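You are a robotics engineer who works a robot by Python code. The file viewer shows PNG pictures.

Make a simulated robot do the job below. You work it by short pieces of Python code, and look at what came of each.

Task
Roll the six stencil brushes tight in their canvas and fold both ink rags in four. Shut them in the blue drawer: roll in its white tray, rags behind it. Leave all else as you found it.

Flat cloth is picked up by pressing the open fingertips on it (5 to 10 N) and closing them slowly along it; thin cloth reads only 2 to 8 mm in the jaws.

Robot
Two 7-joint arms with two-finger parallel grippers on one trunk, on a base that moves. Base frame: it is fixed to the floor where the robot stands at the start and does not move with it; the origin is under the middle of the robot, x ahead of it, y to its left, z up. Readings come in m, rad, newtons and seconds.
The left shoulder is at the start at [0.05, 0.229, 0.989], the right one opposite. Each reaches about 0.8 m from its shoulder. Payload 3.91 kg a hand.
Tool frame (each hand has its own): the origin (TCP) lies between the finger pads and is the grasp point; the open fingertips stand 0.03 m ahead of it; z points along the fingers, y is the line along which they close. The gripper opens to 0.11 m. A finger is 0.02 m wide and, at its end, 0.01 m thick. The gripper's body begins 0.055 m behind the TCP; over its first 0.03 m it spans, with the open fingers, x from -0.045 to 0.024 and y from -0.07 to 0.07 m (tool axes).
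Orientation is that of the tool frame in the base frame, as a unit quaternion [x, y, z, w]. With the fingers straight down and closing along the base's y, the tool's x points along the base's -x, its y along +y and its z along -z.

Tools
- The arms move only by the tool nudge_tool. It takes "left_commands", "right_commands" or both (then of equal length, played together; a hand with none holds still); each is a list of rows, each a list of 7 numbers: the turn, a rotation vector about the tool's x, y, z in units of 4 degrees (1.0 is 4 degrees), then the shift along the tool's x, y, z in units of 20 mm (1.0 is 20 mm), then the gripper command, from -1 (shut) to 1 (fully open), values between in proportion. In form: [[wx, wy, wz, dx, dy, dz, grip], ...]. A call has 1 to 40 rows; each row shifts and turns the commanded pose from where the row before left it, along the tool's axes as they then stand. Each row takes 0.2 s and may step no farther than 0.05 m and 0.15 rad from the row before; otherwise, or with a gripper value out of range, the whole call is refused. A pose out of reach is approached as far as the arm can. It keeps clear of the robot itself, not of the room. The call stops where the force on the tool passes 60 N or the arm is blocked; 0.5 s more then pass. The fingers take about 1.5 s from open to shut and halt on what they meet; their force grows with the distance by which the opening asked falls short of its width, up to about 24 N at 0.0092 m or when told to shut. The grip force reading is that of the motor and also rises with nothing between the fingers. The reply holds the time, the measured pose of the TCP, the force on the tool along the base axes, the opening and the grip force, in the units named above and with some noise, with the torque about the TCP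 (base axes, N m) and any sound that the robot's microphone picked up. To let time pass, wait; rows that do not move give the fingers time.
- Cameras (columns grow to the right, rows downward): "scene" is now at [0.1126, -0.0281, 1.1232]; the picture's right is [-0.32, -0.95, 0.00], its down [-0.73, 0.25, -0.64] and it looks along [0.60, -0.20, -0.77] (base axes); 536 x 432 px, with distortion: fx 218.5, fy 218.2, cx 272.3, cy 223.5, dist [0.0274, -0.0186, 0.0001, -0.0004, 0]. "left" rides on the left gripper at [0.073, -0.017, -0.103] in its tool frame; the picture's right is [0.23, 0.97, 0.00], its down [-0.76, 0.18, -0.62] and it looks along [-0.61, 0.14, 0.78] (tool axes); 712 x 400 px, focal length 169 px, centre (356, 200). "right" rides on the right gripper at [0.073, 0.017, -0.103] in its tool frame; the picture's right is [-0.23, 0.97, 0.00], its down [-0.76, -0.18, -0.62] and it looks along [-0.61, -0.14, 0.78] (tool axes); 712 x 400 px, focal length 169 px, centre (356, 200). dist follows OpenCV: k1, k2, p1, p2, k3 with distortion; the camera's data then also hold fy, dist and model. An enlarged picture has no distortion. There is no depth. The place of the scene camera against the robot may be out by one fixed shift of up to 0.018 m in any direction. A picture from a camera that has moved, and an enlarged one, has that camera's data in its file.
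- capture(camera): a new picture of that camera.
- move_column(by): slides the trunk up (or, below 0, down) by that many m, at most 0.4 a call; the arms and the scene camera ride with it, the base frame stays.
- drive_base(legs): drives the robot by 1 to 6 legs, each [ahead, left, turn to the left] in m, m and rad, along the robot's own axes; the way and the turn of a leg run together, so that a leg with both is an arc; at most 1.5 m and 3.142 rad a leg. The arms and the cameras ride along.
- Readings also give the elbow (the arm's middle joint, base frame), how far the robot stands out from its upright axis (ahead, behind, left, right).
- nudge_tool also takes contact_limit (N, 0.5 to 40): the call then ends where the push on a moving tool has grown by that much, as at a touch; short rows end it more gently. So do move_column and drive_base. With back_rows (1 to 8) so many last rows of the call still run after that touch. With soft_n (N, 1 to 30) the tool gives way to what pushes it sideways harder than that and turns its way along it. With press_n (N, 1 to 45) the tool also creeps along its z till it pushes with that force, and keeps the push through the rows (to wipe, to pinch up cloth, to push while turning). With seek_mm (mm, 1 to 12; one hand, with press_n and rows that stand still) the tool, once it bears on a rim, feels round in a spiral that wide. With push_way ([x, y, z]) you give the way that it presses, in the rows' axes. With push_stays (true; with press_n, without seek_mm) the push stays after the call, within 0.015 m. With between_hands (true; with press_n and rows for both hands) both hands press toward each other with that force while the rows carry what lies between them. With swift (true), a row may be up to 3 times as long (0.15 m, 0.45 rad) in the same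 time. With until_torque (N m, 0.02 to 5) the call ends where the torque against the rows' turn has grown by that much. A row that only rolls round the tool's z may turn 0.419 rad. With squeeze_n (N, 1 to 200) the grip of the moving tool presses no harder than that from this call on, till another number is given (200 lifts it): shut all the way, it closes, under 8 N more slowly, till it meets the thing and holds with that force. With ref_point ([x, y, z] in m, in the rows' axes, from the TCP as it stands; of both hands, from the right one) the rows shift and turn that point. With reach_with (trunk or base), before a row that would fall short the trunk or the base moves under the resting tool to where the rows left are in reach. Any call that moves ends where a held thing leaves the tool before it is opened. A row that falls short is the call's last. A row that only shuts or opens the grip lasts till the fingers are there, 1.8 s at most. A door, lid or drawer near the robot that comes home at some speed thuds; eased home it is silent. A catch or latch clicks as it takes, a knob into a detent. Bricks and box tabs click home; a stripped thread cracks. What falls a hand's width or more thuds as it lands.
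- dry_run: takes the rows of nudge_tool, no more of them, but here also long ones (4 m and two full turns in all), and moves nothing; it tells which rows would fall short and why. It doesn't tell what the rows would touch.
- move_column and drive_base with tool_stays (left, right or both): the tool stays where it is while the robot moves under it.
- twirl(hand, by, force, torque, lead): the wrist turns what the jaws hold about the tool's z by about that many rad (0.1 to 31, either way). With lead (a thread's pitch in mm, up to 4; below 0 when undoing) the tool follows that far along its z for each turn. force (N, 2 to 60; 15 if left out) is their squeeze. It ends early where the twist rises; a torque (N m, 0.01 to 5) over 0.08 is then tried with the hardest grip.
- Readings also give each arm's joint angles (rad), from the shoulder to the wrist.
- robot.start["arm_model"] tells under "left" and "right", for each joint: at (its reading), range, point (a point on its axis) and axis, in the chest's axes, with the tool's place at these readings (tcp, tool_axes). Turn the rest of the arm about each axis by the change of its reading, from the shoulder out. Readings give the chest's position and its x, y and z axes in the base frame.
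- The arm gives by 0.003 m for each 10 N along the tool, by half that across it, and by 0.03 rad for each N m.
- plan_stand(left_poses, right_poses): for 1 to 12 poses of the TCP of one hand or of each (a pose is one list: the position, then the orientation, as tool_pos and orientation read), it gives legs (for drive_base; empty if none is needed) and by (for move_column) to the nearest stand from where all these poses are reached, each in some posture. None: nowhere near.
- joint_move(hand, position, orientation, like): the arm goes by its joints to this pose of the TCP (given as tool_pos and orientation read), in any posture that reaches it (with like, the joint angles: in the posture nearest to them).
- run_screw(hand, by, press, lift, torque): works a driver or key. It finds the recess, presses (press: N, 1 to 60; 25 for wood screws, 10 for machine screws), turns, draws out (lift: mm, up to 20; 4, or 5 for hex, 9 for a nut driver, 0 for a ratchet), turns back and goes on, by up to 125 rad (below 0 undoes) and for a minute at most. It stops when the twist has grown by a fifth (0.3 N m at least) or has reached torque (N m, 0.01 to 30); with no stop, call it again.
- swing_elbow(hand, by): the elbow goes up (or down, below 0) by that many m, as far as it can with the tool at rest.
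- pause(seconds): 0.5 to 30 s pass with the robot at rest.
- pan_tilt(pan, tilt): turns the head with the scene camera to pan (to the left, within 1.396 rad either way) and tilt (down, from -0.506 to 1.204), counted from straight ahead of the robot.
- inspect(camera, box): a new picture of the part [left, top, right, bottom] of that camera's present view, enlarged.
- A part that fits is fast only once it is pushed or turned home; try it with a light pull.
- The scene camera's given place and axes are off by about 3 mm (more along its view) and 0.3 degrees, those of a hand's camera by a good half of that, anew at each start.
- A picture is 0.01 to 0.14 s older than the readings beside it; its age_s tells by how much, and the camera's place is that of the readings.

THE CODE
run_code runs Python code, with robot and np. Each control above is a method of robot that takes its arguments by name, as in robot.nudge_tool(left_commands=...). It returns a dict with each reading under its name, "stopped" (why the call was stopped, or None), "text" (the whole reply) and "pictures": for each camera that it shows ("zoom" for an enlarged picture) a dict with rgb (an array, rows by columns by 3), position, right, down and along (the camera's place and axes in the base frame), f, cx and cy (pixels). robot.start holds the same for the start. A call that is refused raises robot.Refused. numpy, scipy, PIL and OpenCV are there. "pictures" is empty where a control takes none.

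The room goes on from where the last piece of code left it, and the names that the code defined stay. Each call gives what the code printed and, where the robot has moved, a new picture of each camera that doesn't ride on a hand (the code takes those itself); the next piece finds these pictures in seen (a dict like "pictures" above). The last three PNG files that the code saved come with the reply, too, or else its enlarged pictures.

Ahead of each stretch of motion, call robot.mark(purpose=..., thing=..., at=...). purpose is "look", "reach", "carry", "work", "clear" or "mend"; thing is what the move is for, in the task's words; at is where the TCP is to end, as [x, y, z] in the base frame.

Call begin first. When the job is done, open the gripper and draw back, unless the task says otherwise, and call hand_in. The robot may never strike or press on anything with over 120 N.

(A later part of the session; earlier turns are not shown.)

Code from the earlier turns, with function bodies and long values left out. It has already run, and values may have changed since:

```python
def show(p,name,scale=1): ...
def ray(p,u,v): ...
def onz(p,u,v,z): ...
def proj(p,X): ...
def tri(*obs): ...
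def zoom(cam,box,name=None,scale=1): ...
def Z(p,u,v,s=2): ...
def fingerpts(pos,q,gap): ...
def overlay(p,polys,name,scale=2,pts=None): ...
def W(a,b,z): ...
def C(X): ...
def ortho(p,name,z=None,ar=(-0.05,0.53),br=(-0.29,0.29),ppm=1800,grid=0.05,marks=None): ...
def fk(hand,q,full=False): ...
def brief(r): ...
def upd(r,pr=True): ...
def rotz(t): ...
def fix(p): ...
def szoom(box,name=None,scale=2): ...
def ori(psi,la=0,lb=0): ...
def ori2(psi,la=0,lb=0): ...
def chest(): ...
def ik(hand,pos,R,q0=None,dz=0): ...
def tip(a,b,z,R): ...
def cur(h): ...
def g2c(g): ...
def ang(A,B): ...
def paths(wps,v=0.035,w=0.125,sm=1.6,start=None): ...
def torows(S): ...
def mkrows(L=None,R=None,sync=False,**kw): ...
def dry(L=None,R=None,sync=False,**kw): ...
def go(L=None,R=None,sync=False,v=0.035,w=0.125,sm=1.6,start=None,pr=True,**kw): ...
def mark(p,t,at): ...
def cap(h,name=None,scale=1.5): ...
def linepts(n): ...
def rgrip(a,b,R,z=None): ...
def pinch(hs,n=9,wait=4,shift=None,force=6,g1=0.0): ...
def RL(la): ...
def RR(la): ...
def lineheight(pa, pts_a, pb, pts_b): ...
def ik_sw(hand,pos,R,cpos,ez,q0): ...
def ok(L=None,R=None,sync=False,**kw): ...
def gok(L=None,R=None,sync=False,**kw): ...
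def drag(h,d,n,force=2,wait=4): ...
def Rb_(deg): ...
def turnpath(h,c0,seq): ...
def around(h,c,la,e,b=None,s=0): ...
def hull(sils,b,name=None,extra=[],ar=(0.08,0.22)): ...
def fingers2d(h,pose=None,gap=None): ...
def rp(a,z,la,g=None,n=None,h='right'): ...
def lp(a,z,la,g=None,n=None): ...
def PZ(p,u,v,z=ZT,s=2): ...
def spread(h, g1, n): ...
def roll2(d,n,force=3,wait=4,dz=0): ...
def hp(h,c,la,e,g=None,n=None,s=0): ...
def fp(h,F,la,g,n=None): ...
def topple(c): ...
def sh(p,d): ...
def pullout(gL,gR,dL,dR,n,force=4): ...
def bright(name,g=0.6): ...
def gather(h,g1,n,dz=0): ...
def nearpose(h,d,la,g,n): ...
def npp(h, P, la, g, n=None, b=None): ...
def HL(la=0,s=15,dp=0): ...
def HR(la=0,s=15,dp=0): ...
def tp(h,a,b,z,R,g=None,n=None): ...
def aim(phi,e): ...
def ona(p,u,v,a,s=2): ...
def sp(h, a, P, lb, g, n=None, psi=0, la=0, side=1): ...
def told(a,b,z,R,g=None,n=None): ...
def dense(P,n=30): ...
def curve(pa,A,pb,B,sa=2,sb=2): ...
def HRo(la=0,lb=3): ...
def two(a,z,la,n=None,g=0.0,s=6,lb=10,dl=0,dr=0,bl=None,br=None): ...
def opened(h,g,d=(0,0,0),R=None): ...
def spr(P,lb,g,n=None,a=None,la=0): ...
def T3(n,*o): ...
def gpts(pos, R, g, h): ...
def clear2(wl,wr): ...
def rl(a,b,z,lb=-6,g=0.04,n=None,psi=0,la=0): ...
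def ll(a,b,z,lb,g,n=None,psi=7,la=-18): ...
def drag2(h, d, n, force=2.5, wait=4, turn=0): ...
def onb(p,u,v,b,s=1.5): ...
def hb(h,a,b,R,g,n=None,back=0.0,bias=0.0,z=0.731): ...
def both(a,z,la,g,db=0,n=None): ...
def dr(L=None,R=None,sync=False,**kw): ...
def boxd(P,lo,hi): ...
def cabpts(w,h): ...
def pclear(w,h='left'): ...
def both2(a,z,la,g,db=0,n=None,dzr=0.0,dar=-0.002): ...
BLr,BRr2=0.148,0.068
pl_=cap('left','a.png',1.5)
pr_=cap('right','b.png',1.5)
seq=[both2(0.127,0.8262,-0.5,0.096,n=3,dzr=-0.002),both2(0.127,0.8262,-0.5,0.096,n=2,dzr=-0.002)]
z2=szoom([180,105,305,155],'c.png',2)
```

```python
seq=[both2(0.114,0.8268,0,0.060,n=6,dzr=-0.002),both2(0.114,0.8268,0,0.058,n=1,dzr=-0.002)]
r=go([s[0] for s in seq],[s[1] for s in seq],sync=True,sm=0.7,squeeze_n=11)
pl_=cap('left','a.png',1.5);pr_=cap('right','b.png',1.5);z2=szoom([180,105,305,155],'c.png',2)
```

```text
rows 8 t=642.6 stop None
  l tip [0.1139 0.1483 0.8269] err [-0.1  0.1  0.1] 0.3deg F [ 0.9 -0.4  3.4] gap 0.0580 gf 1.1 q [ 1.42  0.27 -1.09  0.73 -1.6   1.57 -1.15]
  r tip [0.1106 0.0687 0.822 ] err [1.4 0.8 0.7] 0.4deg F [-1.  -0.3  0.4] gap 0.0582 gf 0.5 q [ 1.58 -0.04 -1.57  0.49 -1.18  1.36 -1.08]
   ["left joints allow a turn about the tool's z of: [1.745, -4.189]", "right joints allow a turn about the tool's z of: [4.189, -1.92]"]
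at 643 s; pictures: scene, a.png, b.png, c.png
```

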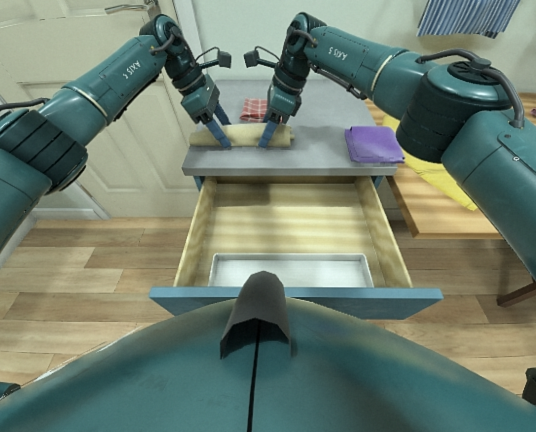

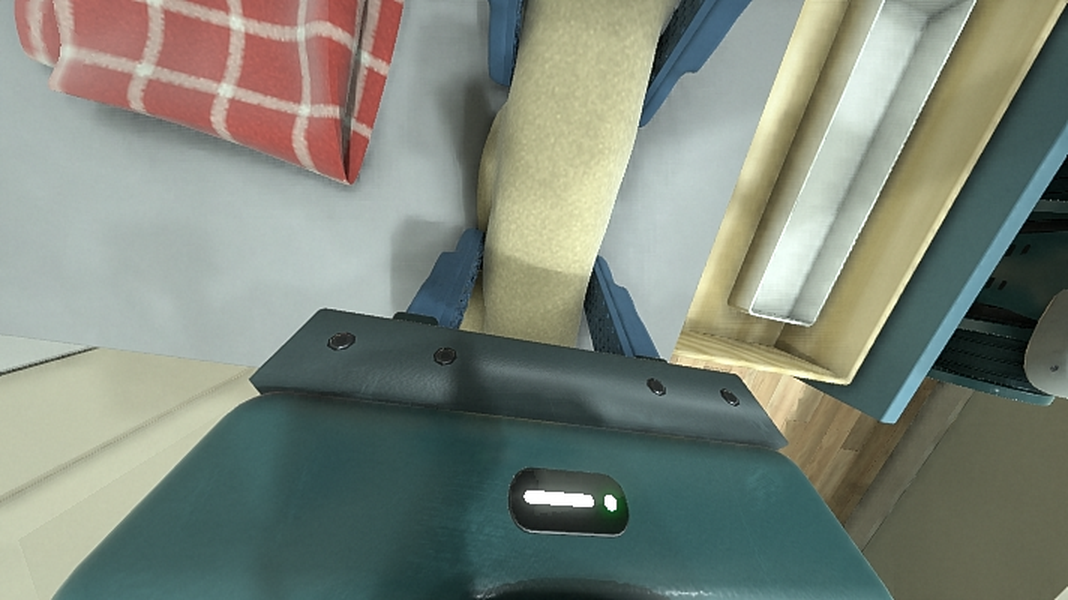

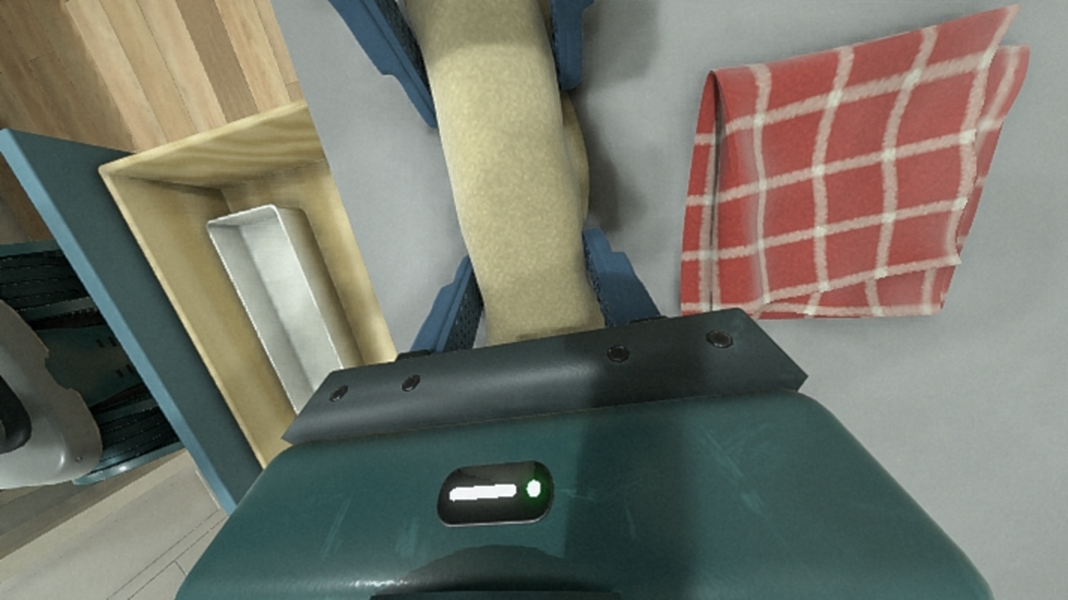

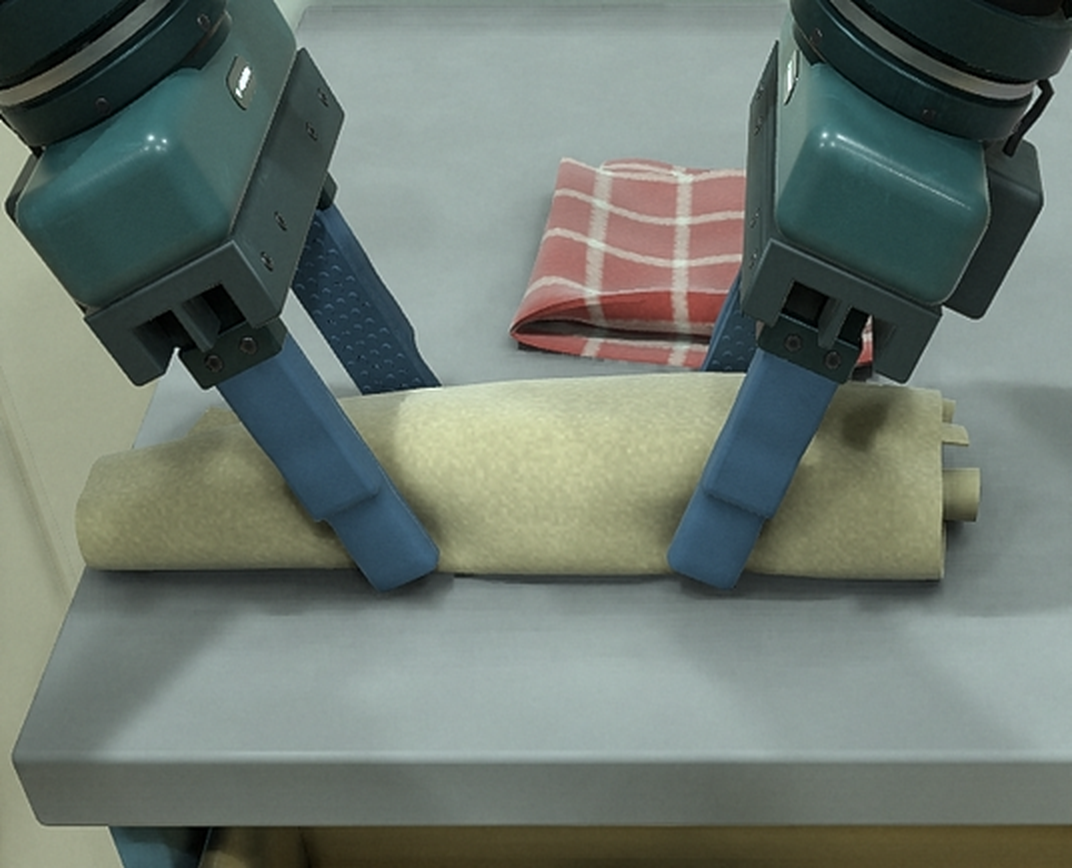

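```python
seq=[both2(0.112,0.8266,0,0.040,n=3,dzr=-0.0032),both2(0.112,0.8266,0,0.020,n=3,dzr=-0.0032),both2(0.112,0.8266,0,0.020,n=2,dzr=-0.0032)]
r=go([s[0] for s in seq],[s[1] for s in seq],sync=True,sm=0.7,squeeze_n=11)
pl_=cap('left','a.png',1.5);pr_=cap('right','b.png',1.5);z2=szoom([180,105,305,155],'c.png',2)
```

```text
rows 9 t=646.3 stop None
  l tip [0.1125 0.1479 0.8269] err [ 0.5 -0.   0.2] 0.3deg F [ 0.4 -0.1  2.8] gap 0.0216 gf 3.7 q [ 1.42  0.28 -1.09  0.74 -1.6   1.57 -1.15]
  r tip [0.1071 0.0673 0.8213] err [ 0.1 -0.9  1.3] 0.5deg F [-0.7 -1.3  4.4] gap 0.0304 gf 12.2 q [ 1.57 -0.01 -1.57  0.54 -1.18  1.35 -1.06]
   ["left joints allow a turn about the tool's z of: [1.745, -4.014]", "right joints allow a turn about the tool's z of: [4.189, -1.92]", 'heard: thud']
at 646 s; pictures: scene, a.png, b.png, c.png
```

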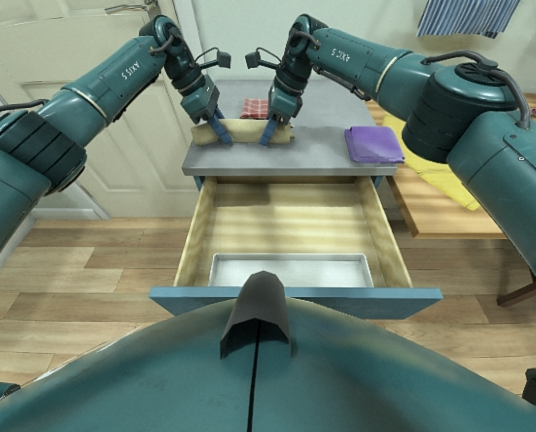

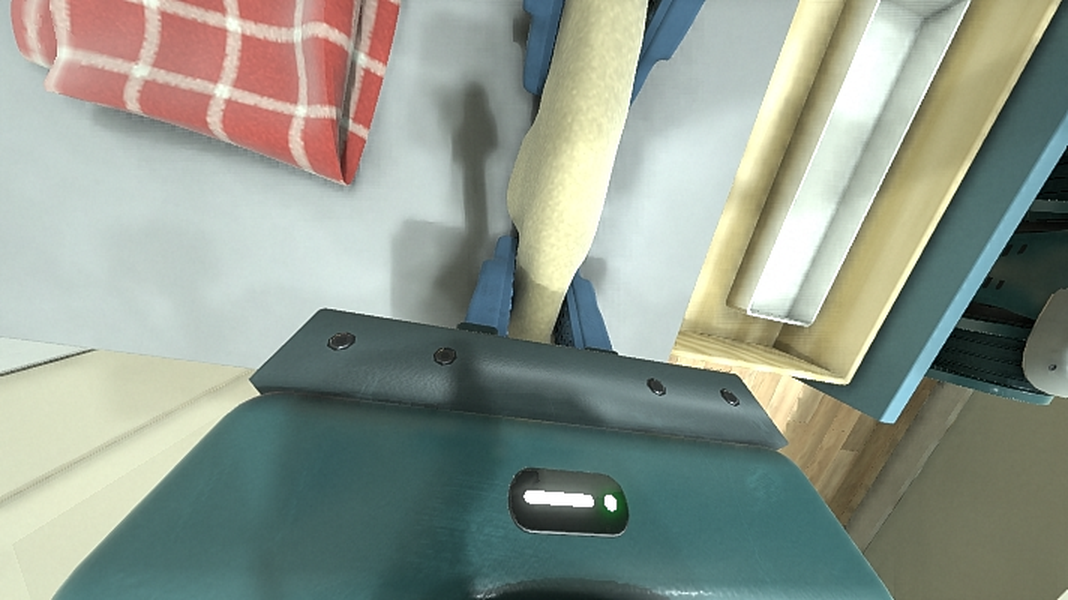

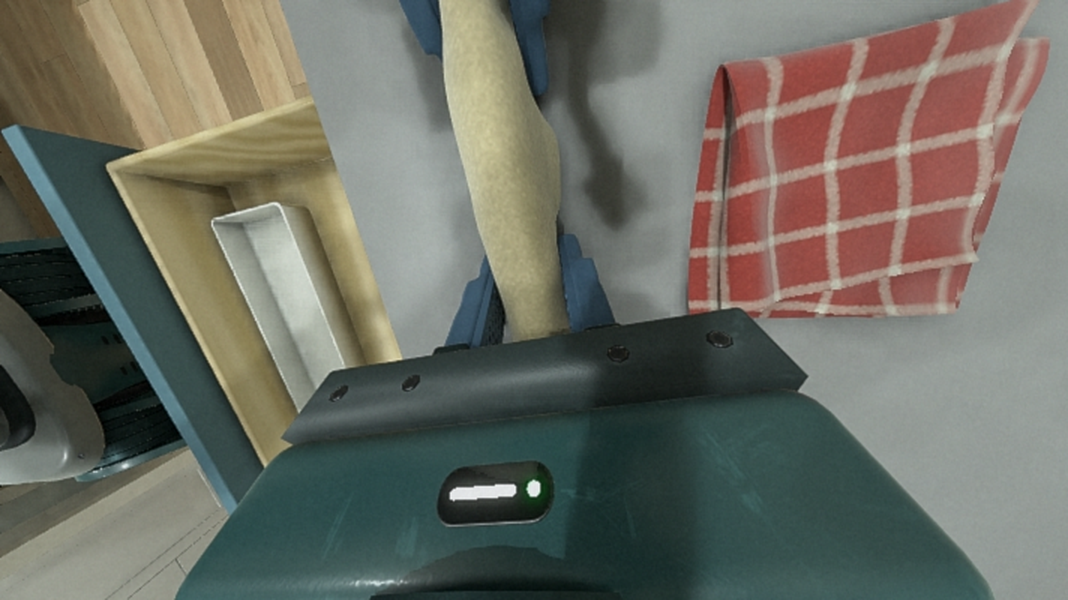

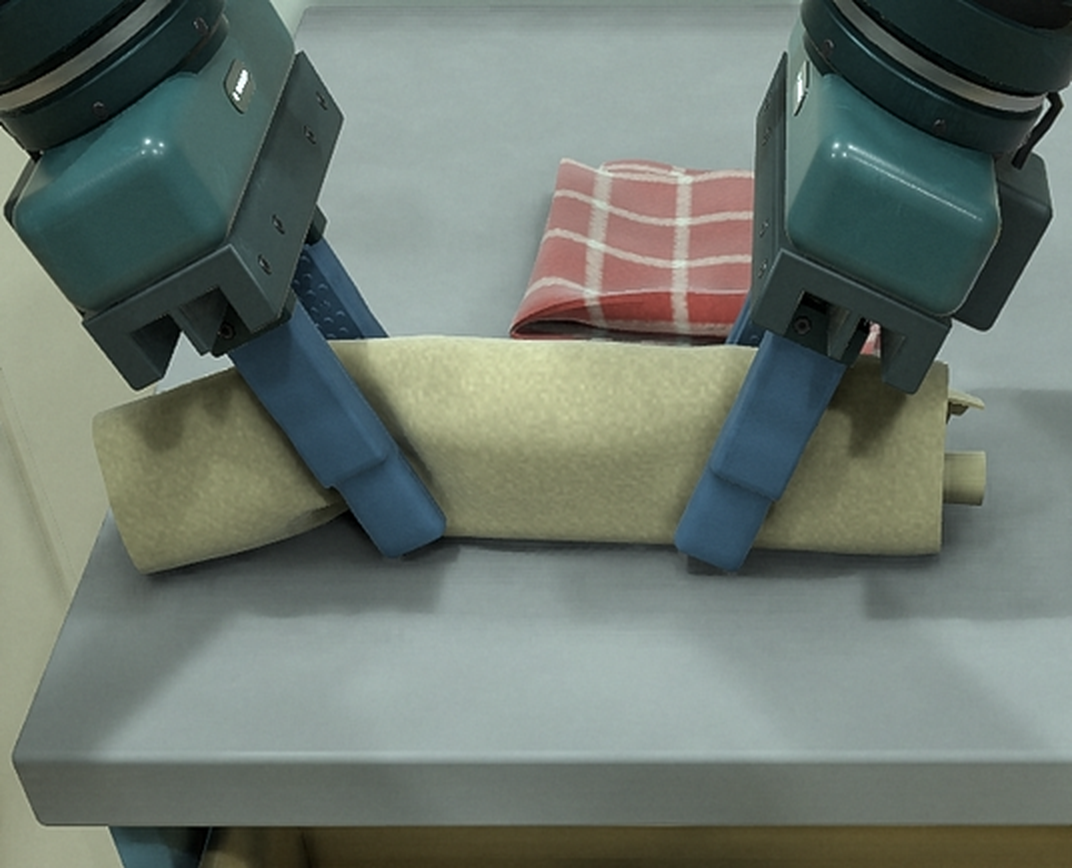

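```python
z4=szoom([0,150,220,340],'a.png',2)
z5=szoom([170,60,420,260],'b.png',2)
z6=szoom([330,170,536,360],'c.png',2)
```

```text
at 646 s; pictures: a.png, b.png, c.png
```

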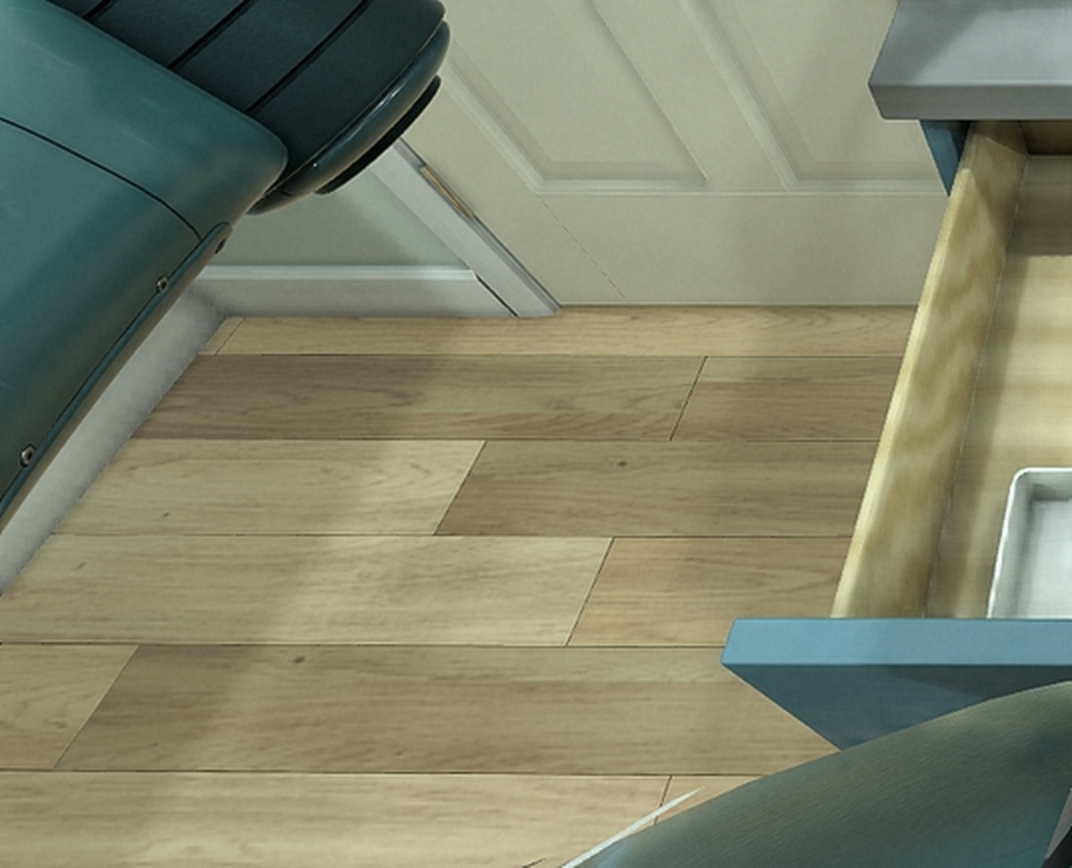

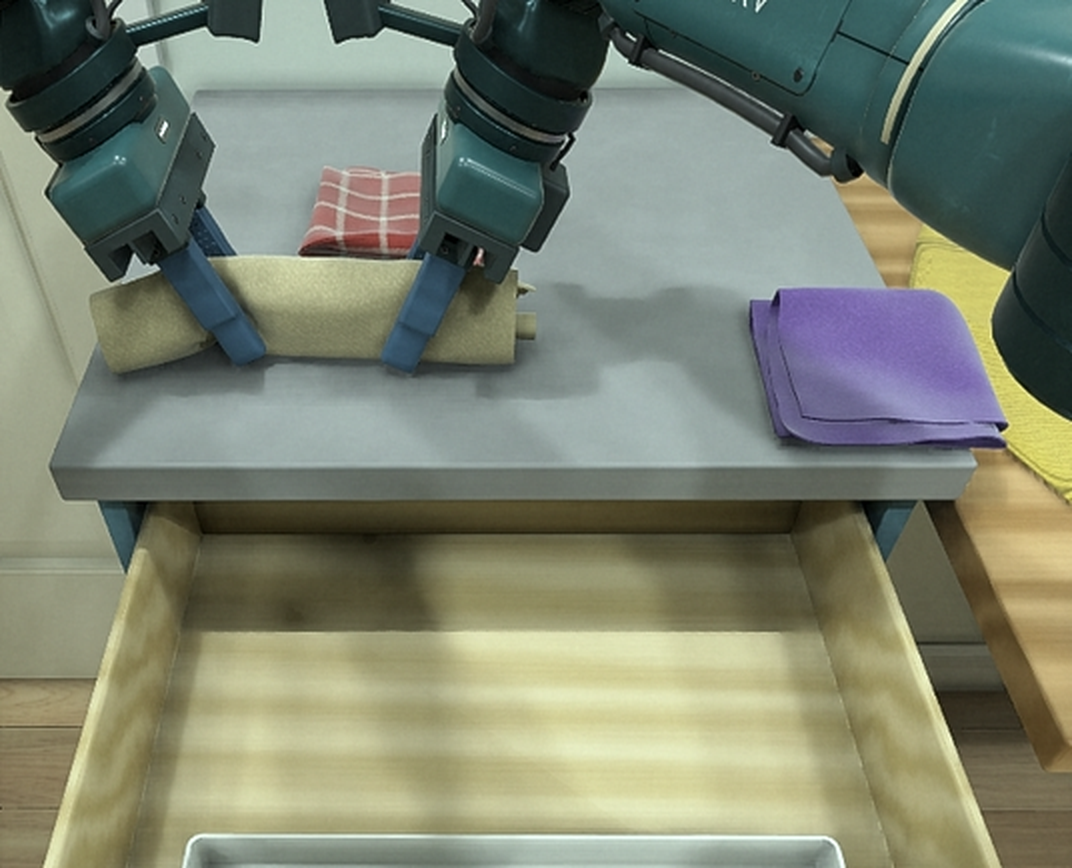

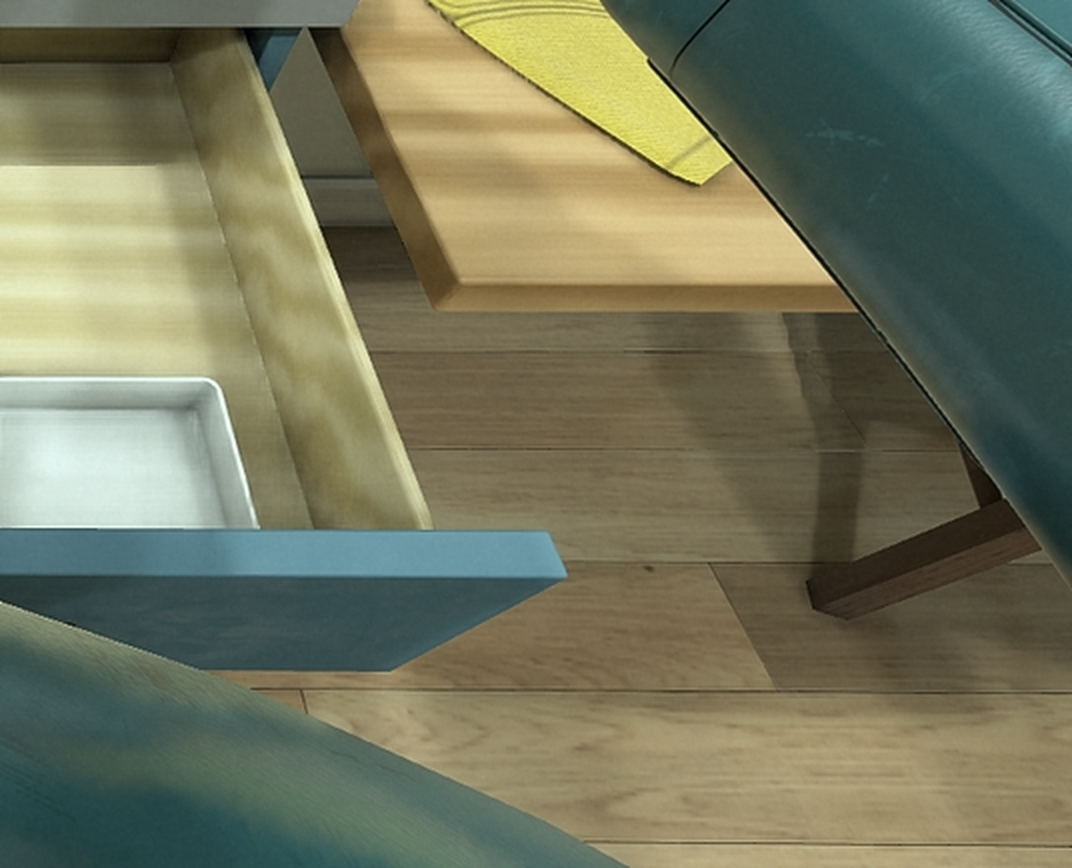

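```python
mark('carry','brush roll',tp('left',-0.21,BLr-0.113,0.70,RL(20))[0])
def both3(a,z,la,db=0,n=None,gl=0.017,gr=0.020,dzr=-0.002):
    return tp('left',a,BLr+db,z,RL(la),gl,n),tp('right',a-0.002,BRr2+db,z+dzr,RR(la),gr,n)
seq=[both3(0.111,0.833,0,0,3),both3(0.104,0.850,1,-0.002,3),both3(0.085,0.866,3,-0.008,3)]
r=gok([s[0] for s in seq],[s[1] for s in seq],sync=True,sm=1.2)
pl_=cap('left','a.png',1.5);pr_=cap('right','b.png',1.5);z2=szoom([175,85,315,160],'c.png',2)
```

```text
rows 11 t=649.0 stop None
  l tip [0.0851 0.1402 0.8653] err [ 0.1  0.2 -0.7] 0.3deg F [ 0.7  1.1 -0.3] gap 0.0189 gf 5.2 q [ 1.45  0.32 -1.07  0.88 -1.55  1.67 -1.  ]
  r tip [0.08   0.0602 0.8593] err [ 0.   0.4 -1.2] 0.5deg F [-1.3 -2.1 -0.4] gap 0.0298 gf 11.0 q [ 1.64  0.09 -1.56  0.74 -1.16  1.41 -0.93]
   ["left joints allow a turn about the tool's z of: [1.92, -4.014]", "right joints allow a turn about the tool's z of: [4.014, -2.094]"]
at 650 s; pictures: scene, a.png, b.png, c.png
```

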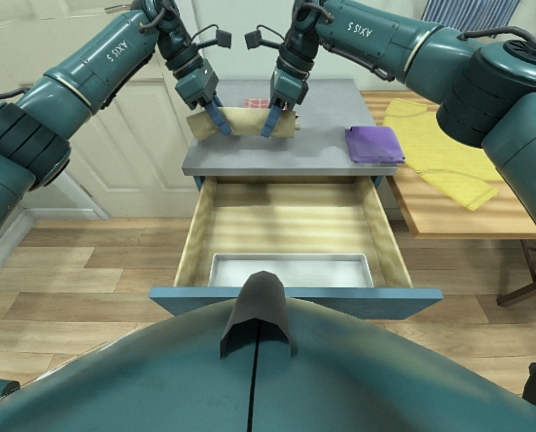

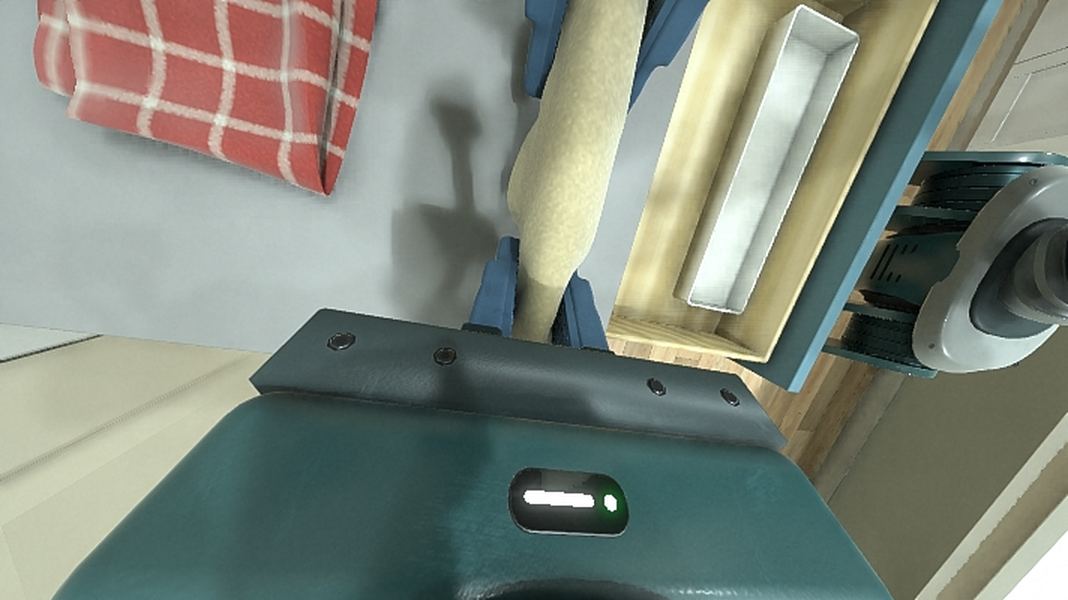

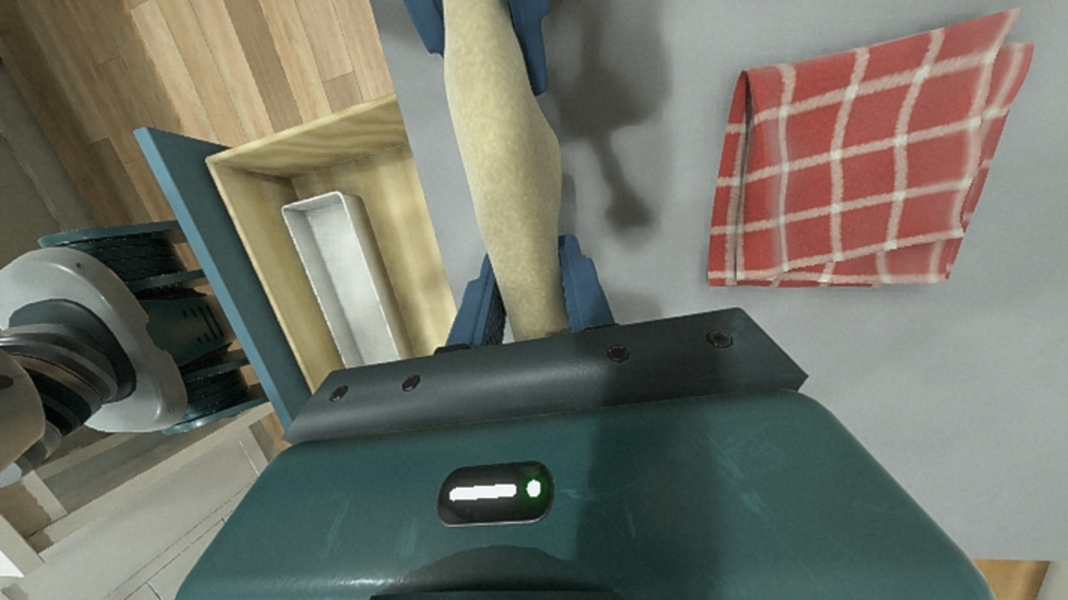

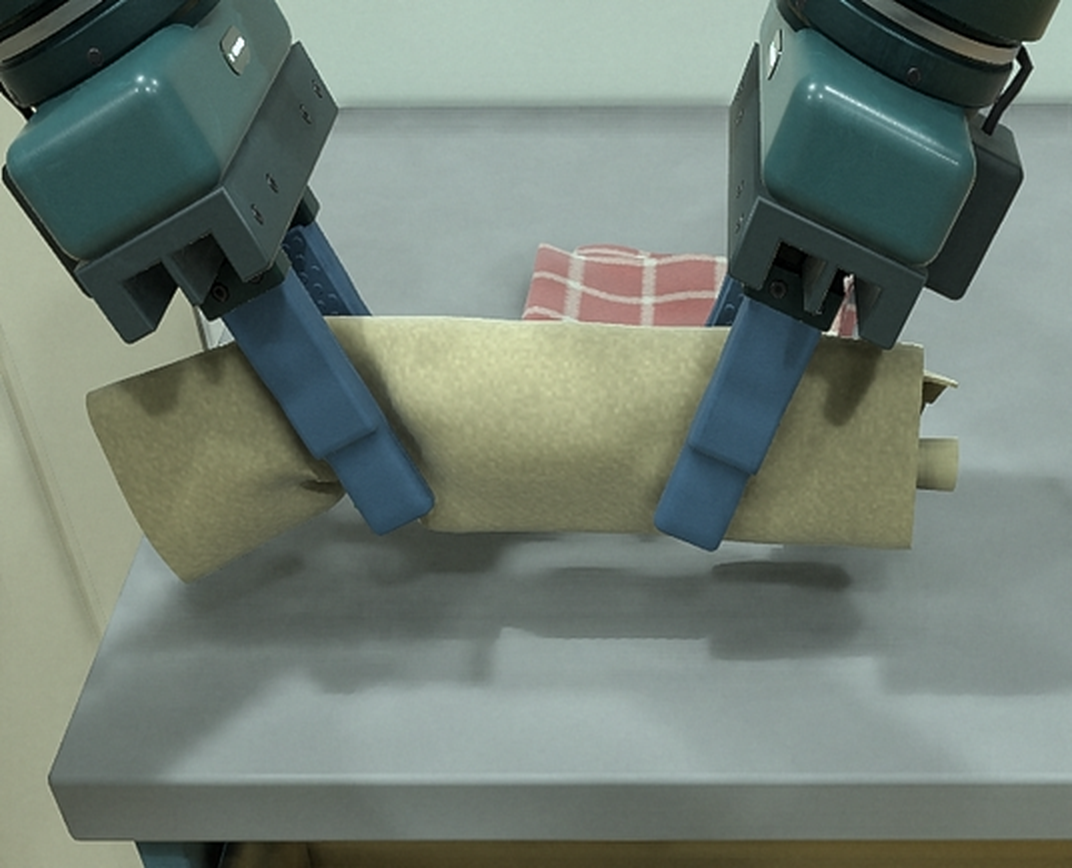

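```python
seq=[both3(0.04,0.872,5,-0.02,3),both3(-0.03,0.868,8,-0.04,3),both3(-0.11,0.84,12,-0.065,3),both3(-0.18,0.79,17,-0.083,3),both3(-0.208,0.752,18,-0.09,3)]
print([pclear(w,h) for w,h in zip(both3(-0.212,0.707,18,-0.111),('left','right'))])
r=gok([s[0] for s in seq],[s[1] for s in seq],sync=True,sm=1.5)
pl_=cap('left','a.png',1.5);pr_=cap('right','b.png',1.5);z2=szoom([190,200,390,310],'c.png',2)
```

```text
[[0.033, 0.011], [0.027, 0.006]]
rows 17 t=657.7 stop None
  l tip [-0.2084  0.0582  0.7524] err [-0.3  0.3  0.3] 0.3deg F [ 1.6  2.8 -0.1] gap 0.0193 gf 6.3 q [ 0.98  0.6  -1.16  2.05 -1.58  1.47 -0.18]
  r tip [-0.2139 -0.0203  0.7472] err [-0.7  1.6  0.6] 0.5deg F [-1.7 -3.8  0.2] gap 0.0300 gf 11.4 q [ 1.48  0.79 -1.75  2.11 -1.31  1.06 -0.32]
   ["left joints allow a turn about the tool's z of: [2.793, -3.142]", "right joints allow a turn about the tool's z of: [3.84, -2.618]"]
at 658 s; pictures: scene, a.png, b.png, c.png
```

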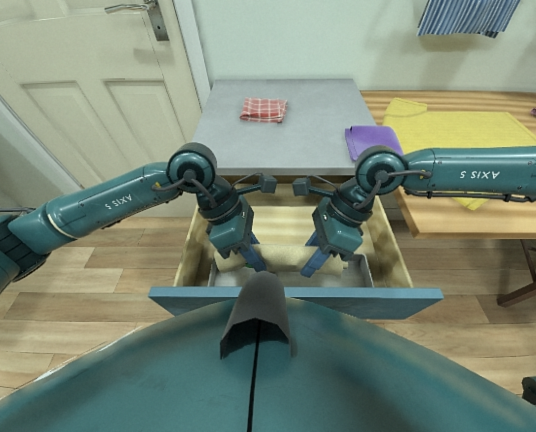

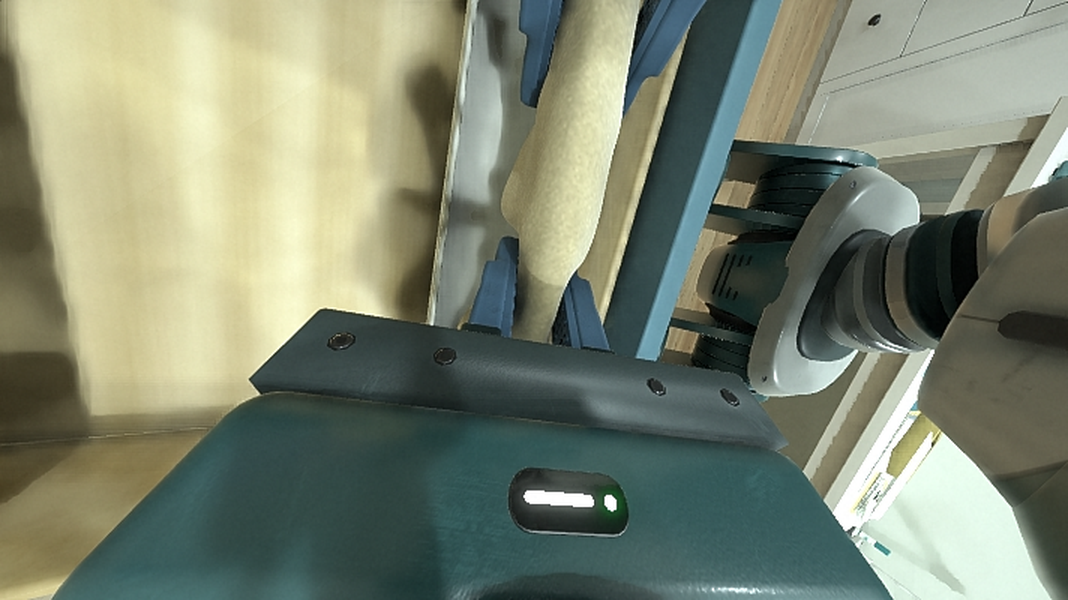

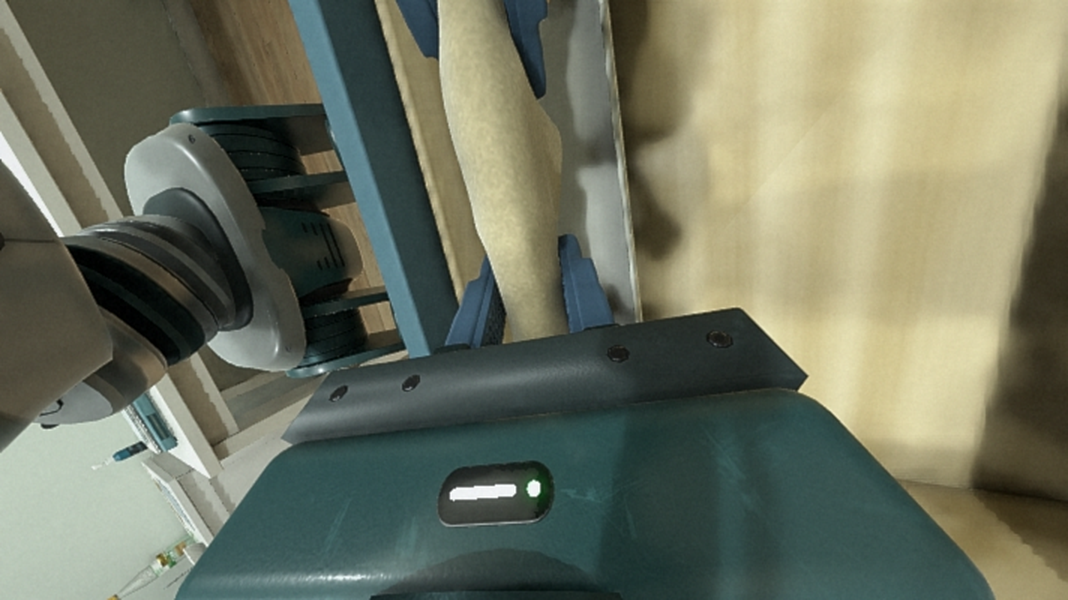

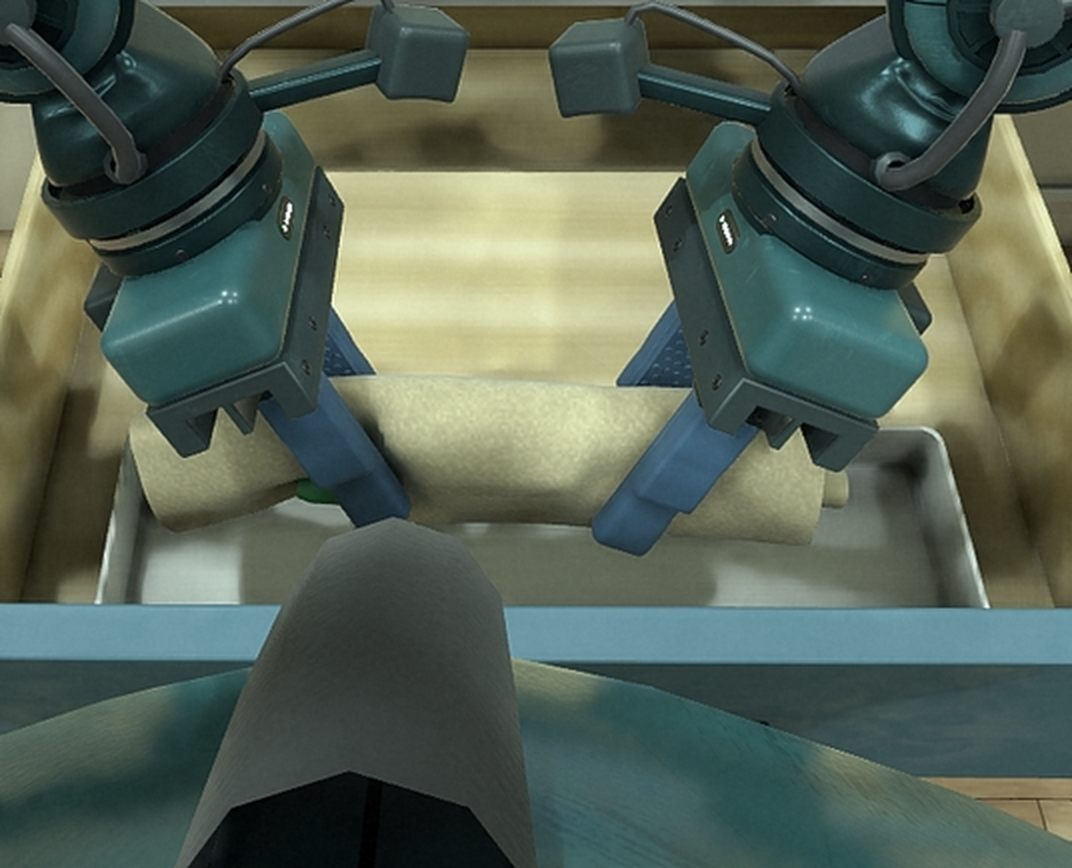

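```python
z2=szoom([210,235,290,290],'a.png',2)
zl=zoom('left',[300,100,440,240],'b.png',1.5)
zr=zoom('right',[250,0,400,110],'c.png',1.5)
```

```text
at 658 s; pictures: a.png, b.png, c.png
```

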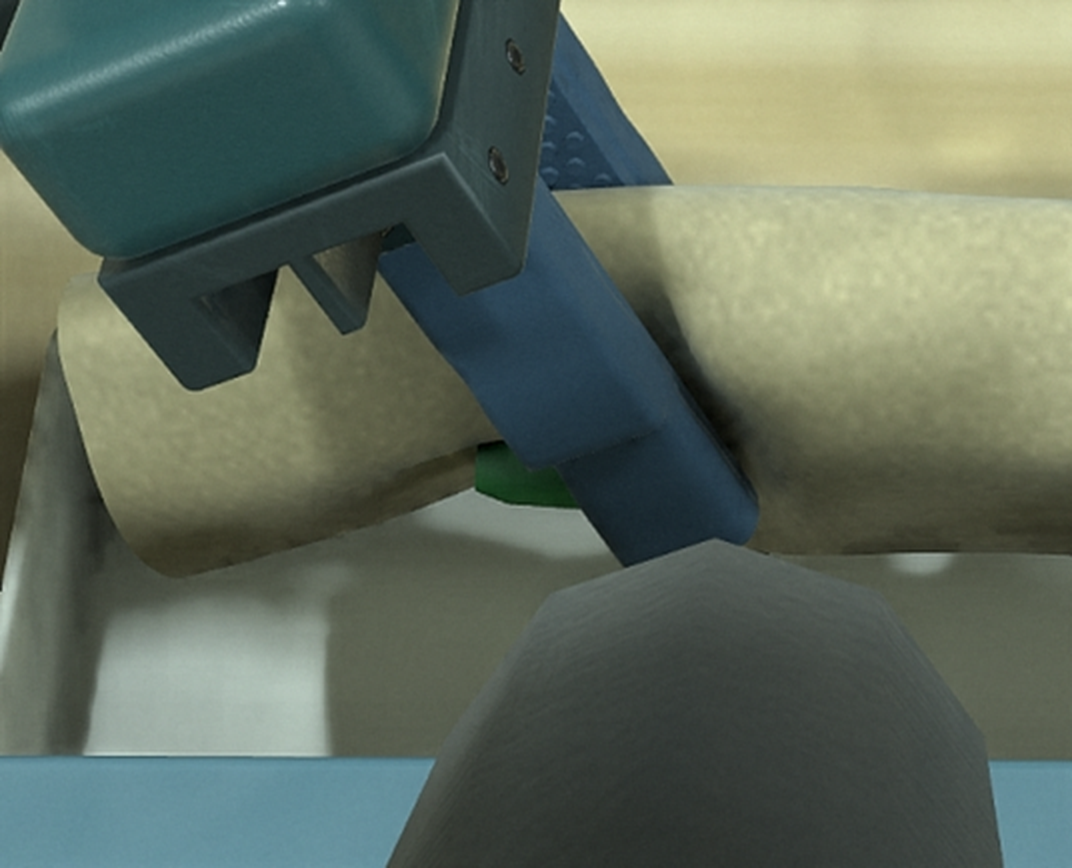

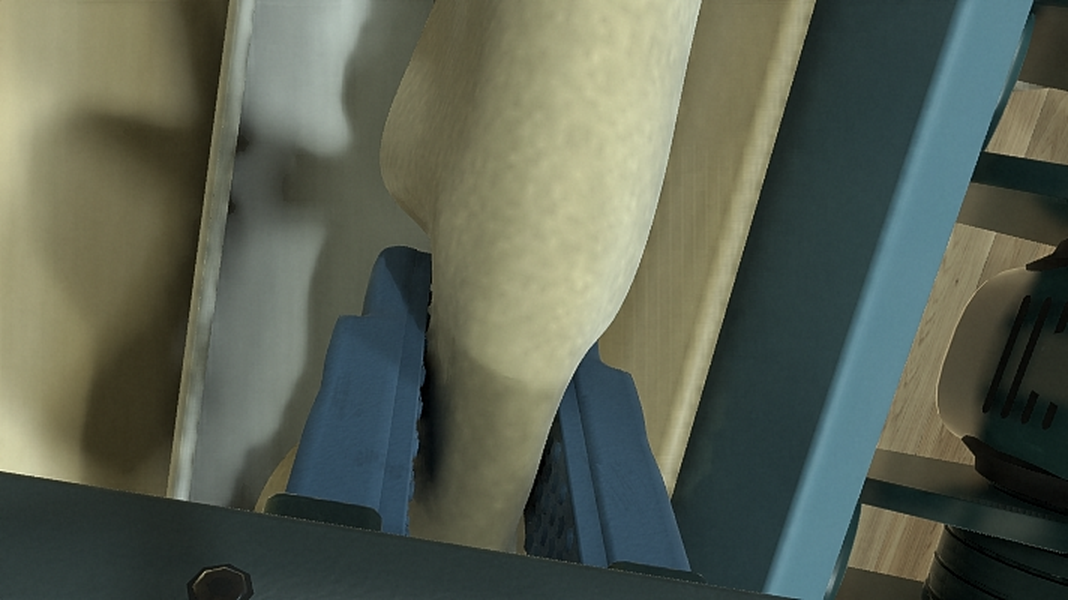

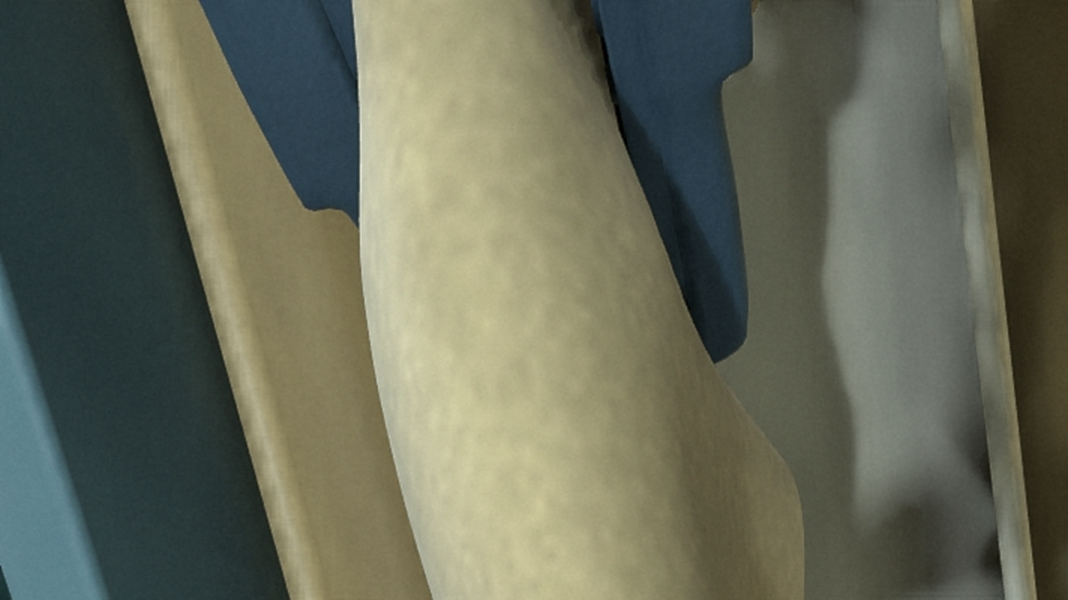

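```python
seq=[both3(-0.210,0.735,19,-0.098,3),both3(-0.211,0.722,20,-0.106,3),both3(-0.211,0.720,20,-0.107,4,gl=0.040),both3(-0.211,0.720,20,-0.107,2,gl=0.040)]
r=gok([s[0] for s in seq],[s[1] for s in seq],sync=True,sm=0.8)
pl_=cap('left','a.png',1.5);pr_=cap('right','b.png',1.5);z2=szoom([205,225,325,295],'c.png',2)
```

```text
rows 13 t=660.6 stop None
  l tip [-0.2114  0.04    0.7196] err [-0.3 -1.2 -0.3] 0.4deg F [ 0.4 -0.6  0.6] gap 0.0397 gf 0.0 q [ 0.94  0.54 -1.22  1.97 -1.64  1.43 -0.2 ]
  r tip [-0.215  -0.0382  0.7134] err [ 0.8  0.8 -1. ] 0.6deg F [-1.  -0.3 -0.1] gap 0.0206 gf 2.4 q [ 1.41  0.83 -1.78  2.08 -1.34  1.03 -0.39]
   ["left joints allow a turn about the tool's z of: [2.793, -3.142]", "right joints allow a turn about the tool's z of: [3.84, -2.618]"]
at 662 s; pictures: scene, a.png, b.png, c.png
```

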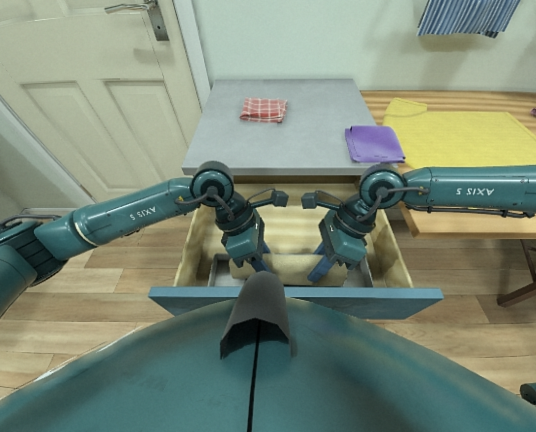

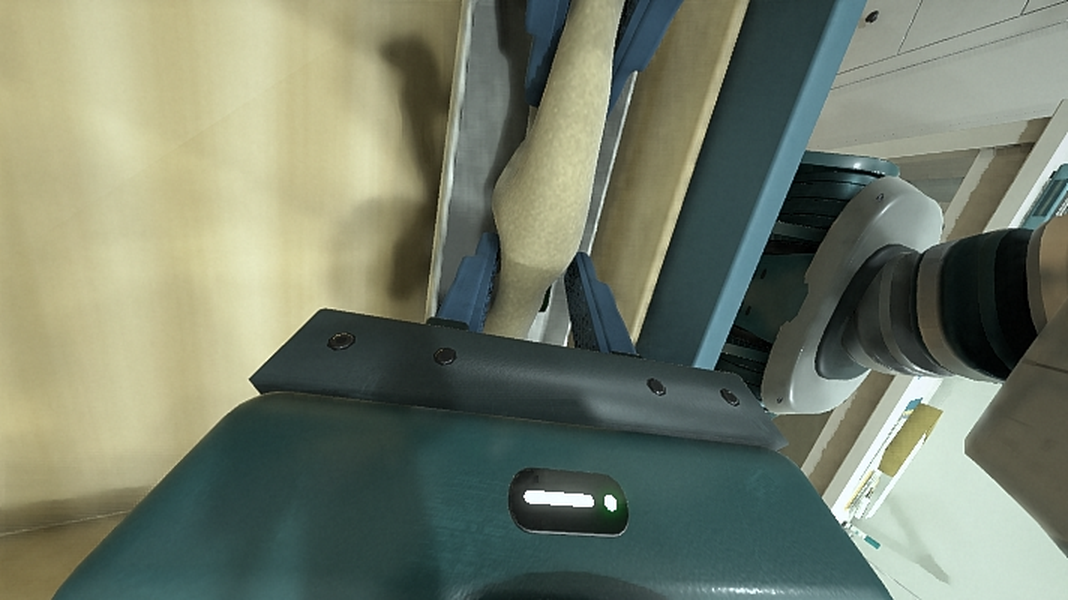

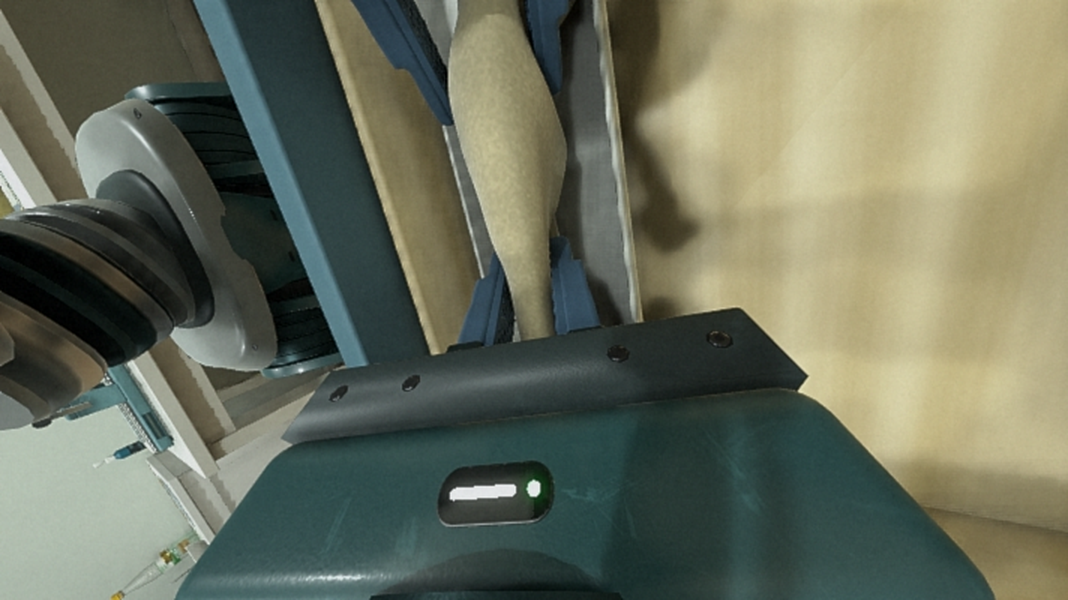

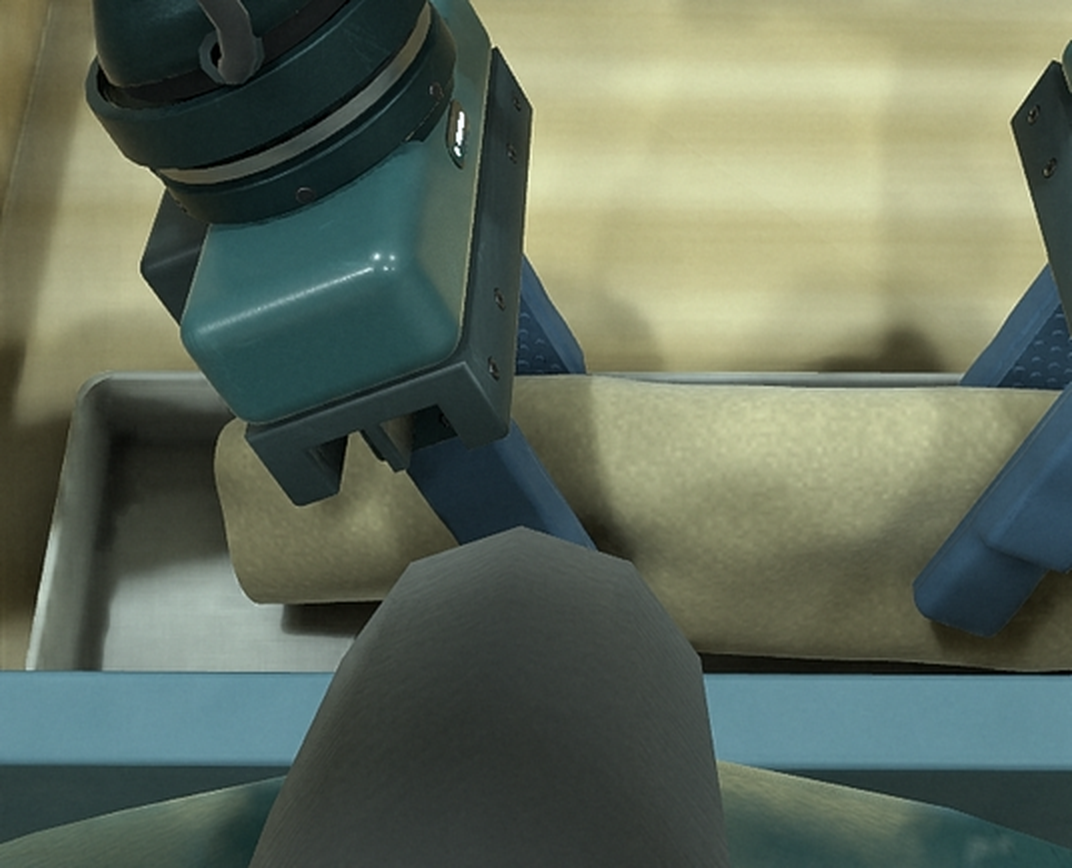

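```python
zl=zoom('left',[310,140,420,240],'a.png',1.5)
zr=zoom('right',[250,0,400,110],'b.png',1.5)
z2=szoom([270,230,390,300],'c.png',2)
```

```text
at 665 s; pictures: a.png, b.png, c.png
```

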